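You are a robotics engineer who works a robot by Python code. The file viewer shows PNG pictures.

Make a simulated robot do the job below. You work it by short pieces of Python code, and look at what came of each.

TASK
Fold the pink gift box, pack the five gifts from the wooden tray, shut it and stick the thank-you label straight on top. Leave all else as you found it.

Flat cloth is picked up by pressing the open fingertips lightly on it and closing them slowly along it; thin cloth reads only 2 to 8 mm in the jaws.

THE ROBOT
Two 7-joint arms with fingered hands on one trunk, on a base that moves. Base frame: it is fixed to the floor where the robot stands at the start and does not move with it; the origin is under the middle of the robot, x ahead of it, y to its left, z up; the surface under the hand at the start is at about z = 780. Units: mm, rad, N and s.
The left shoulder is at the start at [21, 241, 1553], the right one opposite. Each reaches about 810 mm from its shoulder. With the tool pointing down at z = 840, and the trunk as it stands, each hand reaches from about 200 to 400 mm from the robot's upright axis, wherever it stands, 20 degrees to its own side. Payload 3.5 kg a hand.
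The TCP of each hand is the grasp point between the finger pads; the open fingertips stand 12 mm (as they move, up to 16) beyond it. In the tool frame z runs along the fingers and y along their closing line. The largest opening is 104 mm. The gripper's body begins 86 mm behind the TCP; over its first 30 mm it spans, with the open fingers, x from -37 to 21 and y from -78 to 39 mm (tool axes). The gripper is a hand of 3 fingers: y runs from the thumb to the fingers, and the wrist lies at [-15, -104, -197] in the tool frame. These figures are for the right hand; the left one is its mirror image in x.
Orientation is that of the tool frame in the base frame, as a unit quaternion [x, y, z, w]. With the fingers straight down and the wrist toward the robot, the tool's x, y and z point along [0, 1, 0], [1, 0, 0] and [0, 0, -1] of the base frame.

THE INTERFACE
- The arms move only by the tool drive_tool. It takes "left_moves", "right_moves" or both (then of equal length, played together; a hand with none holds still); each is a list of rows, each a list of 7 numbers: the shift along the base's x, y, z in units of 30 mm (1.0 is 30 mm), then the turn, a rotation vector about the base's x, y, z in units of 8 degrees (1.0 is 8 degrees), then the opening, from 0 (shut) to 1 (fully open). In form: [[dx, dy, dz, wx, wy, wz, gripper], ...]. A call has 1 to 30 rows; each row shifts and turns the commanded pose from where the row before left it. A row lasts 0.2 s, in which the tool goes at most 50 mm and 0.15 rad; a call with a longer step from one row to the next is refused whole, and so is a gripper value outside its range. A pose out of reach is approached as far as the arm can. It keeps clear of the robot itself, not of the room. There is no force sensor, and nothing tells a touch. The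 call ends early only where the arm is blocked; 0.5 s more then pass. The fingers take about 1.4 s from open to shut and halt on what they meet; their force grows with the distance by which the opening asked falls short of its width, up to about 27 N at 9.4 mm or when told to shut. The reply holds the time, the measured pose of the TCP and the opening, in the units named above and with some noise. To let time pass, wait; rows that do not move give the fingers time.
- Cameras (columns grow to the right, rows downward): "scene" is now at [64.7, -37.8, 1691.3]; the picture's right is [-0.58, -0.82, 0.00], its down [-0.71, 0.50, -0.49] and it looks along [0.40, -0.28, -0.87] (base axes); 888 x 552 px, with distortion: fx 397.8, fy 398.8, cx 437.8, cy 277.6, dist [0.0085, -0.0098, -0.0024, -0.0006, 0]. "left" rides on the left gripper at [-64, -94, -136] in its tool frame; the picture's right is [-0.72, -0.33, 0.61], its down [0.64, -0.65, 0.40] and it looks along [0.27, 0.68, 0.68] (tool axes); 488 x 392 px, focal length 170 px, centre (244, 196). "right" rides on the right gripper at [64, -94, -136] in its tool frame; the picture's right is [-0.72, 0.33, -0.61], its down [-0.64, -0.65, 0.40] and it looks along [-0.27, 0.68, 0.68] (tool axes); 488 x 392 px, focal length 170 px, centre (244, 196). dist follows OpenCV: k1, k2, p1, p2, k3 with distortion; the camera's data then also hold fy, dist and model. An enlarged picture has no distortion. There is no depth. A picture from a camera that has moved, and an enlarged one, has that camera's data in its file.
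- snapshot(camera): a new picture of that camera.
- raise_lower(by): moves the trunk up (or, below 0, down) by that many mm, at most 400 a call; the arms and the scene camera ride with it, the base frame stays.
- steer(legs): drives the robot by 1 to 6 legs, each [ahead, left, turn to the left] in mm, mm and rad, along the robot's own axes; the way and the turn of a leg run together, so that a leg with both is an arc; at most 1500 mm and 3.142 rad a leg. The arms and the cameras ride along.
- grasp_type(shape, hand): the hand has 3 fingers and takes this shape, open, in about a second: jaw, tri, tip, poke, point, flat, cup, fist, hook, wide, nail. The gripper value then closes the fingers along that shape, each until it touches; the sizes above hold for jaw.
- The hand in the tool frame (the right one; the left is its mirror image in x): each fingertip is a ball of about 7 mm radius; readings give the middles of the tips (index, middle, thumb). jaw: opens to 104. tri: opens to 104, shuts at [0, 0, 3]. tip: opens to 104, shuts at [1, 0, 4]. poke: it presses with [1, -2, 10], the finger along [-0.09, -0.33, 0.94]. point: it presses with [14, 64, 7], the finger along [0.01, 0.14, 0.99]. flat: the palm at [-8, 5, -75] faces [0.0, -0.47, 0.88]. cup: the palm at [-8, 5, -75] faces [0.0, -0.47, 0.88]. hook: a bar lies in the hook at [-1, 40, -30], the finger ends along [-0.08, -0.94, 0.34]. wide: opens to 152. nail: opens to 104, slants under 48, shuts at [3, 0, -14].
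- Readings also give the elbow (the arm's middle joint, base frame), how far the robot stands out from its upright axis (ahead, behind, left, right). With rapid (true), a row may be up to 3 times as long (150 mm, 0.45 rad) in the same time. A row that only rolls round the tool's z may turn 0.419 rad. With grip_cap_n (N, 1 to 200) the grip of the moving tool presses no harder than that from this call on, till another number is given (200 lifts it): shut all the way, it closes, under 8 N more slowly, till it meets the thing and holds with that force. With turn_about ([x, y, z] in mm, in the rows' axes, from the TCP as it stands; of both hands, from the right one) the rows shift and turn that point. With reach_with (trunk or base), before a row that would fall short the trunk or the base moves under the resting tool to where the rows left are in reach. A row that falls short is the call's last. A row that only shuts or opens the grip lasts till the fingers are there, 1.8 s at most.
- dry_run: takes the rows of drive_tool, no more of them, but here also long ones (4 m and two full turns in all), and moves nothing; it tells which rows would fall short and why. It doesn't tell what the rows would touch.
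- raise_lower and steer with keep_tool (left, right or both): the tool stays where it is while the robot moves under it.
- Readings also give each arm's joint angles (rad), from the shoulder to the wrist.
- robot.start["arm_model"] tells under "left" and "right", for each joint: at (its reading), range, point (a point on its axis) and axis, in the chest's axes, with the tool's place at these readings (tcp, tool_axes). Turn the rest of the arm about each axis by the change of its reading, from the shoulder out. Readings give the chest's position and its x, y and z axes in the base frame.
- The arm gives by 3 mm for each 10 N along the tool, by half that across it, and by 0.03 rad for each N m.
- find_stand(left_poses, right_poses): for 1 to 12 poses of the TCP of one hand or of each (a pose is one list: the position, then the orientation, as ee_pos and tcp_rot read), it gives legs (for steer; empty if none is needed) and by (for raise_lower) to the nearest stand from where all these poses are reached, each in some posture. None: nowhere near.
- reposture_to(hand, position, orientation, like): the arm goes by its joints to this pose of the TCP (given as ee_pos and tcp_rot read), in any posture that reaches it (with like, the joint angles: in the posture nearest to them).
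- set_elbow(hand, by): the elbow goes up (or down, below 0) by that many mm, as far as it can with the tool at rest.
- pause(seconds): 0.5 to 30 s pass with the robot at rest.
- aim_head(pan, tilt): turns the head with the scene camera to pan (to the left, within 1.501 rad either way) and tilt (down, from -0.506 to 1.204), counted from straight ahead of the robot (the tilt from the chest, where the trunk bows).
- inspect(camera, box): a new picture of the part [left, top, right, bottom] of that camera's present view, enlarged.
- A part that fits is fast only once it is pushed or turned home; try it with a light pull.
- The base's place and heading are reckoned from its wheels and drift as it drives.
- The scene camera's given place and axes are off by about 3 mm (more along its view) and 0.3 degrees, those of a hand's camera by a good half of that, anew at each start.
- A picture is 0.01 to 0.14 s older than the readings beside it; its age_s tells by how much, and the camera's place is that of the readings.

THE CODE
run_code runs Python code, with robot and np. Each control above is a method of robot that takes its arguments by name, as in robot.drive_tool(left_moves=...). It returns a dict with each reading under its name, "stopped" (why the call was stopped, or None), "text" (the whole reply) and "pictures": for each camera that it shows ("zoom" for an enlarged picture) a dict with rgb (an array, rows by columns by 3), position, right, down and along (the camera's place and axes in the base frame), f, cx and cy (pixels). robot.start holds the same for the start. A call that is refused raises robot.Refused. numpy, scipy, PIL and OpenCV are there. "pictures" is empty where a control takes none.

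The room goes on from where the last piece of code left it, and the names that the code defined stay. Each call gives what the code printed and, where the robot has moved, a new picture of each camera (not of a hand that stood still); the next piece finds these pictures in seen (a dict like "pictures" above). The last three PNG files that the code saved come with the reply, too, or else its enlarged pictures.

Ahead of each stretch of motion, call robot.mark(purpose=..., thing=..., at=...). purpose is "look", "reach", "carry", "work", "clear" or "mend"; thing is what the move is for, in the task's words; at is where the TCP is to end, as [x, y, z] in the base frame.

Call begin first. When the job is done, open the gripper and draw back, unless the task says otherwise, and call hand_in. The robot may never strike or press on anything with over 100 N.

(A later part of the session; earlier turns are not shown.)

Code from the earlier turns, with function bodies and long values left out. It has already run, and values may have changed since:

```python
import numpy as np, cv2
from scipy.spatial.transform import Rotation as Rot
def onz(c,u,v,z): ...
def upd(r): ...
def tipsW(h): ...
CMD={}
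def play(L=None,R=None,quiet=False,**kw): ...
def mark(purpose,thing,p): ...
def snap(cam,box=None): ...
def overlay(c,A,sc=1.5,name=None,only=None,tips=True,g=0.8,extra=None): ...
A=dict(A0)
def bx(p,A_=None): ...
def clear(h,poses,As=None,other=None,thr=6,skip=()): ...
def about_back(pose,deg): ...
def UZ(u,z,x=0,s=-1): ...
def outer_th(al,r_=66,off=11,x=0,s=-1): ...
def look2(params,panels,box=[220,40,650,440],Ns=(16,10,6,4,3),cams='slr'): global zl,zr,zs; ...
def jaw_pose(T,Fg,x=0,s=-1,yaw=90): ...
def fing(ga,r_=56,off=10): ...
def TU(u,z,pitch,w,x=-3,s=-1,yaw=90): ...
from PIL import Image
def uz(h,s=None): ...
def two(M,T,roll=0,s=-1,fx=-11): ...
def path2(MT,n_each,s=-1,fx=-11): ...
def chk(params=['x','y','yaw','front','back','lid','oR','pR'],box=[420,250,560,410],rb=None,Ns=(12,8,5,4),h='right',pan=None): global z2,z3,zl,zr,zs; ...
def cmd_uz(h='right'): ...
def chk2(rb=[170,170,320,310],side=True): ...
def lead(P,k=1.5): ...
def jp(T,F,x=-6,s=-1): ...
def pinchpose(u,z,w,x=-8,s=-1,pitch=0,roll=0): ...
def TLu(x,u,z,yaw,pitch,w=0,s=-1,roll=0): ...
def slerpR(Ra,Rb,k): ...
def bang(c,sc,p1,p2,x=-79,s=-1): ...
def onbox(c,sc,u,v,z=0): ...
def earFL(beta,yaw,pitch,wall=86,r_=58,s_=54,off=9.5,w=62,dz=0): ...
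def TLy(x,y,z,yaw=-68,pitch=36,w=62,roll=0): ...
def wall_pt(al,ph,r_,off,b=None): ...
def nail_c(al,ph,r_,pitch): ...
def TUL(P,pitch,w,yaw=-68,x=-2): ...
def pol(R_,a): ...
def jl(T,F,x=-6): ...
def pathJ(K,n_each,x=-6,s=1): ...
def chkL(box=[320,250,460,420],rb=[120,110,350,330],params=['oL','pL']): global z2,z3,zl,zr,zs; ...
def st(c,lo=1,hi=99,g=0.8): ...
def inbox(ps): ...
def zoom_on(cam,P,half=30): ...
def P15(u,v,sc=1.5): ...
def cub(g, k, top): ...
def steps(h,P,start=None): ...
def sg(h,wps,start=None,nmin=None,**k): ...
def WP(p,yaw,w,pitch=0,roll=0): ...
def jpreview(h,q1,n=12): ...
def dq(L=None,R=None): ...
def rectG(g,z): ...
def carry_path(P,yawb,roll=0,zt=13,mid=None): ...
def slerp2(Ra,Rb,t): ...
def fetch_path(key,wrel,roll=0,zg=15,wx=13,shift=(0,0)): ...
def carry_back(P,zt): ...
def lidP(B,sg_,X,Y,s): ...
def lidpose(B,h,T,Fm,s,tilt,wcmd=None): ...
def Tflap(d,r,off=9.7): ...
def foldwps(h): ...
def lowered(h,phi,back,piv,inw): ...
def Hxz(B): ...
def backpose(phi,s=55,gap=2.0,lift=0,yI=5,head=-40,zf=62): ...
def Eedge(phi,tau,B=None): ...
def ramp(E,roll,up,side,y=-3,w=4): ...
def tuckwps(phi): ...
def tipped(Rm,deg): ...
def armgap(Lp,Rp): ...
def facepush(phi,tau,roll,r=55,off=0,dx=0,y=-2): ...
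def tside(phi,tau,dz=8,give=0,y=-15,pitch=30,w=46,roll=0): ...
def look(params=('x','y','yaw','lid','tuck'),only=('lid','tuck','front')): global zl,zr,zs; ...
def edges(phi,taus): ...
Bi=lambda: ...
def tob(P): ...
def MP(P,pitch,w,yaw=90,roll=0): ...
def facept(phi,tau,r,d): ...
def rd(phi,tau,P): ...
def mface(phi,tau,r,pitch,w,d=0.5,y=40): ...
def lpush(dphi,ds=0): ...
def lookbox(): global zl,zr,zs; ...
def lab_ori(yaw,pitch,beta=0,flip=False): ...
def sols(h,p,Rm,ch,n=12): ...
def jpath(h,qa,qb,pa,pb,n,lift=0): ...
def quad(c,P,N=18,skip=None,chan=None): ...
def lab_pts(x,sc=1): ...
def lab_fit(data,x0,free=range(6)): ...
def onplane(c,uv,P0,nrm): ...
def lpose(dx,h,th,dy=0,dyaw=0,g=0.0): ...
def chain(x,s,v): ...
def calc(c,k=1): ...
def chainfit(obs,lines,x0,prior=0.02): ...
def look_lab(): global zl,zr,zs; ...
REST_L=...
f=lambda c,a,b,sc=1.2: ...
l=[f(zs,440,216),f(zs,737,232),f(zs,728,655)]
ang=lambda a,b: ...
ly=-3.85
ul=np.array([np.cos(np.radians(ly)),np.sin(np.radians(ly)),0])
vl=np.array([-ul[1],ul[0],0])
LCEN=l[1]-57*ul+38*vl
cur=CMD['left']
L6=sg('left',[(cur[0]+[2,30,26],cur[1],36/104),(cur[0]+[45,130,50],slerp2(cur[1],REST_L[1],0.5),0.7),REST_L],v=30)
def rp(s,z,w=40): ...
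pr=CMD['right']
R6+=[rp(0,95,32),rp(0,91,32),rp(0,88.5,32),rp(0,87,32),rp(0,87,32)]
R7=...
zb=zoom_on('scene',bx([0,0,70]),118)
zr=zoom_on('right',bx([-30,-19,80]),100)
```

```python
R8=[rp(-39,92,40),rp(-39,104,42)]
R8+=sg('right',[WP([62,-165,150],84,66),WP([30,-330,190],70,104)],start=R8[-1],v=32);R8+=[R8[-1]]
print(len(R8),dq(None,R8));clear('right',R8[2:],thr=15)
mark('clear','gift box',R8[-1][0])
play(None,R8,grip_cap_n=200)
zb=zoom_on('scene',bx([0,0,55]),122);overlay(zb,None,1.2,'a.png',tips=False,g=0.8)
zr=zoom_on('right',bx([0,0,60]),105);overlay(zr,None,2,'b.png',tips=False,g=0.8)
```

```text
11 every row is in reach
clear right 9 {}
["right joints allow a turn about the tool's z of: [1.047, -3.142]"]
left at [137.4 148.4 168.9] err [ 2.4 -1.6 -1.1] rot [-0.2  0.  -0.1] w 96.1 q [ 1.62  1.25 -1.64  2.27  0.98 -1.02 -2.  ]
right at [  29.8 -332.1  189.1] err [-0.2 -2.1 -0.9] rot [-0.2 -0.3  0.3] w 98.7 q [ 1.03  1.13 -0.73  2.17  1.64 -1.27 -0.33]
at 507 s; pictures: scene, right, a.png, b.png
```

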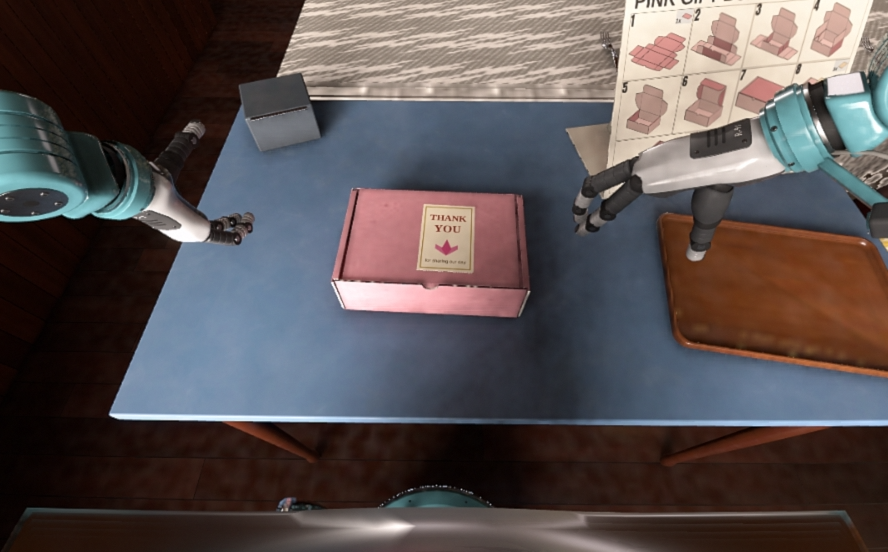

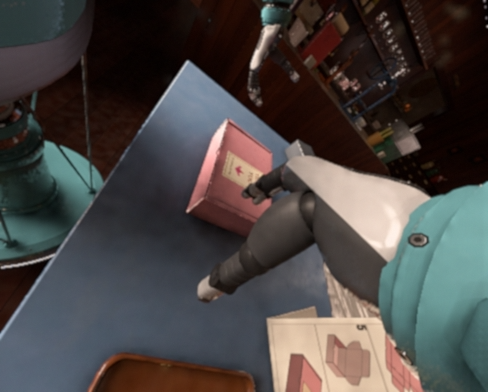

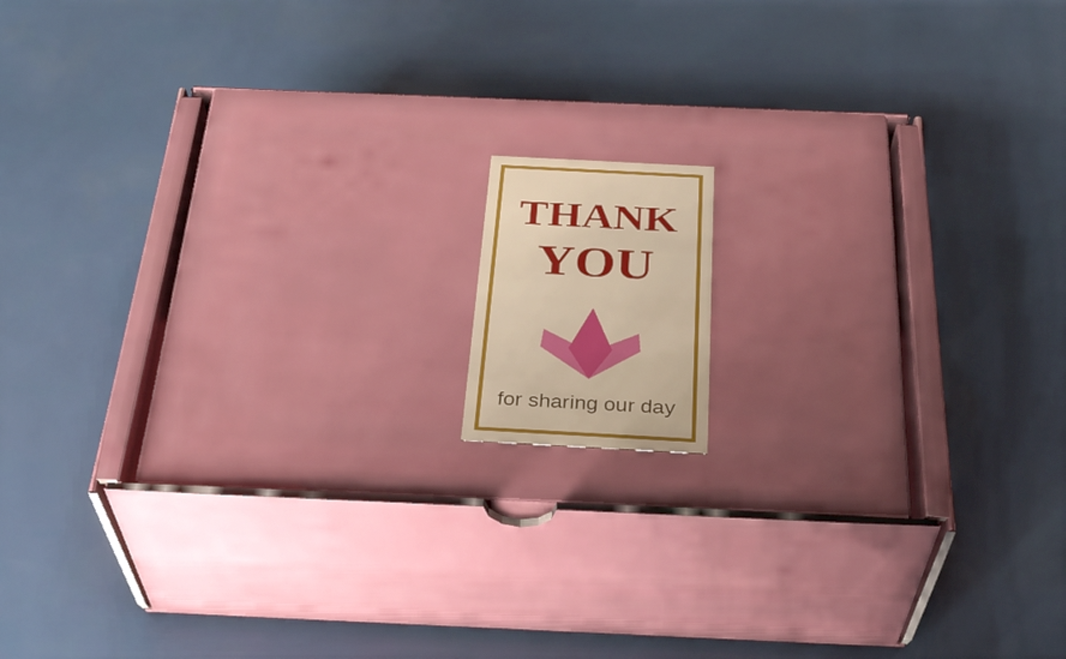

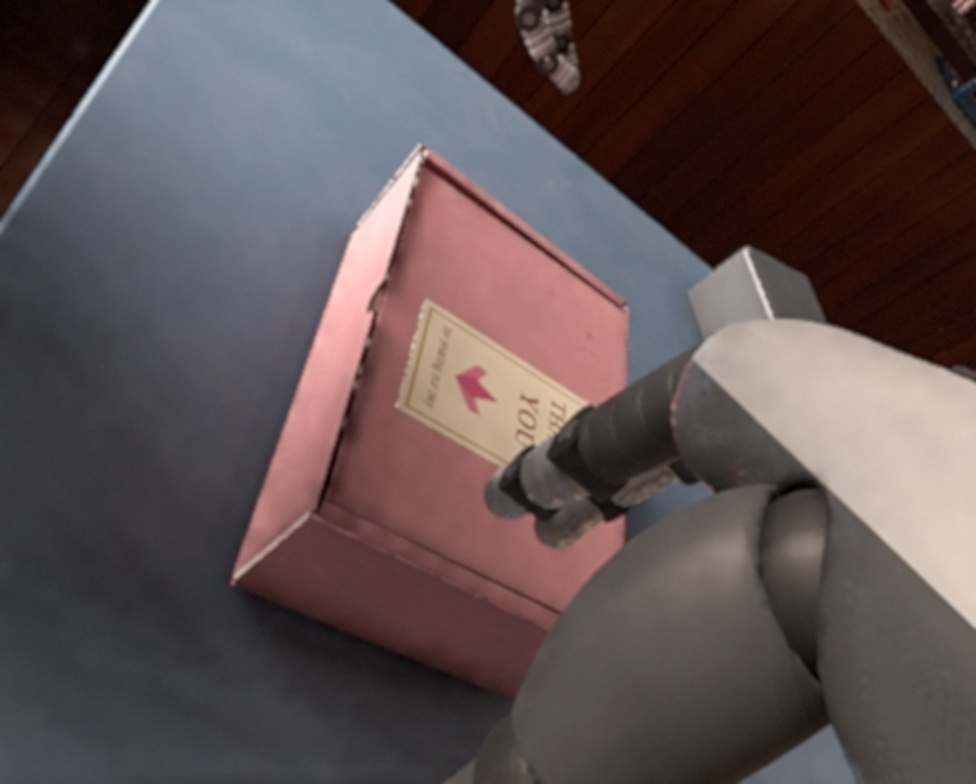

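```python
zb0=zb
r=upd(robot.pause(seconds=8))
zb=zoom_on('scene',bx([0,0,55]),122);overlay(zb,None,1.2,'a.png',tips=False,g=0.8)
g0,g1=[cv2.cvtColor(c['rgb'],cv2.COLOR_RGB2GRAY).astype(np.float32) for c in (zb0,zb)]
for nm,(x,y) in dict(label_near=(490,345),label_far=(500,160),notch=(435,425),cornerFL=(95,400),cornerFR=(775,430),cornerBL=(165,85),cornerBR=(745,105)).items():
    t=g0[y-22:y+22,x-30:x+30];m=cv2.matchTemplate(g1[y-32:y+32,x-40:x+40],t,cv2.TM_CCOEFF_NORMED);j=np.unravel_index(m.argmax(),m.shape);print(nm,j[1]-10,j[0]-10,round(float(m.max()),2))
P=np.array([onz(zb,(a+.5)/1.2-.5,(b+.5)/1.2-.5,z) for a,b,z in [(461,440,77),(707,453,77),(714,167,80),(492,155,80),(213,89,80.5),(886,115,80.5),(105,489,78),(942,524,78)]])
ya=ang(P[0],P[1])/2+ang(P[3],P[2])/2-90;yb=ang(P[4],P[5])/2+ang(P[6],P[7])/2-90
print('label yaw',round(ya,1),'box yaw',round(yb,1));d=P[:4].mean(0)-(P[4:6].mean(0)+P[6:].mean(0))/2
print('label offset fwd,left',(Rot.from_euler('z',-yb,degrees=True).as_matrix()@d).round(1))
c=snap('scene');Image.fromarray(np.hstack([robot.start['pictures']['scene']['rgb'],c['rgb']])).save('b.png')
```

```text
label_near 0 0 0.99
label_far 0 0 1.0
notch 0 0 1.0
cornerFL 0 0 1.0
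cornerFR 0 0 0.99
cornerBL 0 0 1.0
cornerBR 0 0 0.99
label yaw -3.8 box yaw -2.9
label offset fwd,left [ -1.4 -18.9  -0.8]
at 518 s; pictures: scene, a.png, b.png
```

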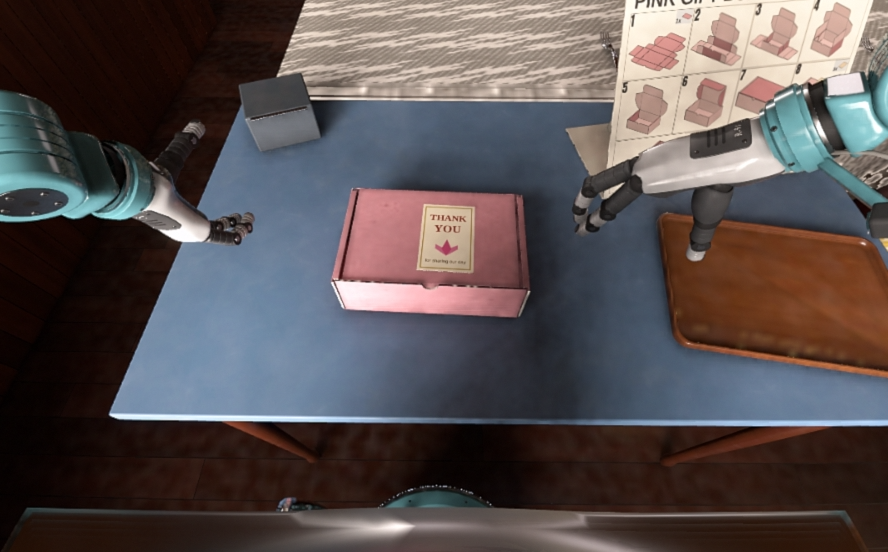

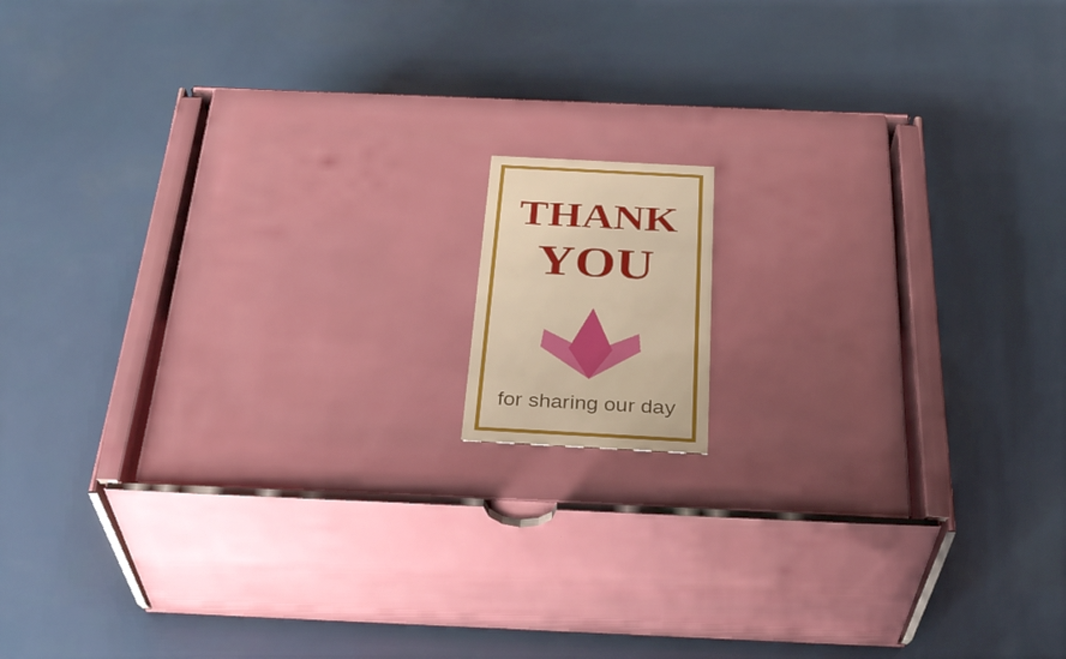

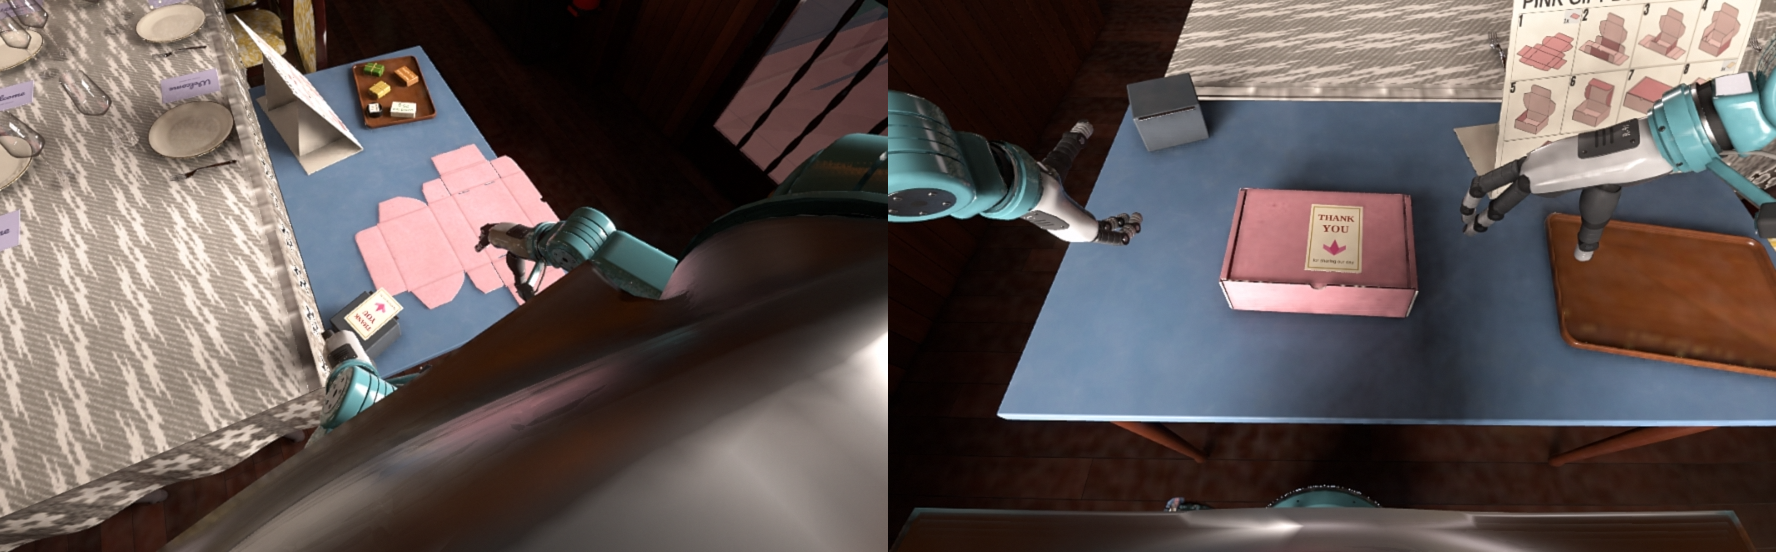

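Request:
hand_in()

```text
Handed in.
```

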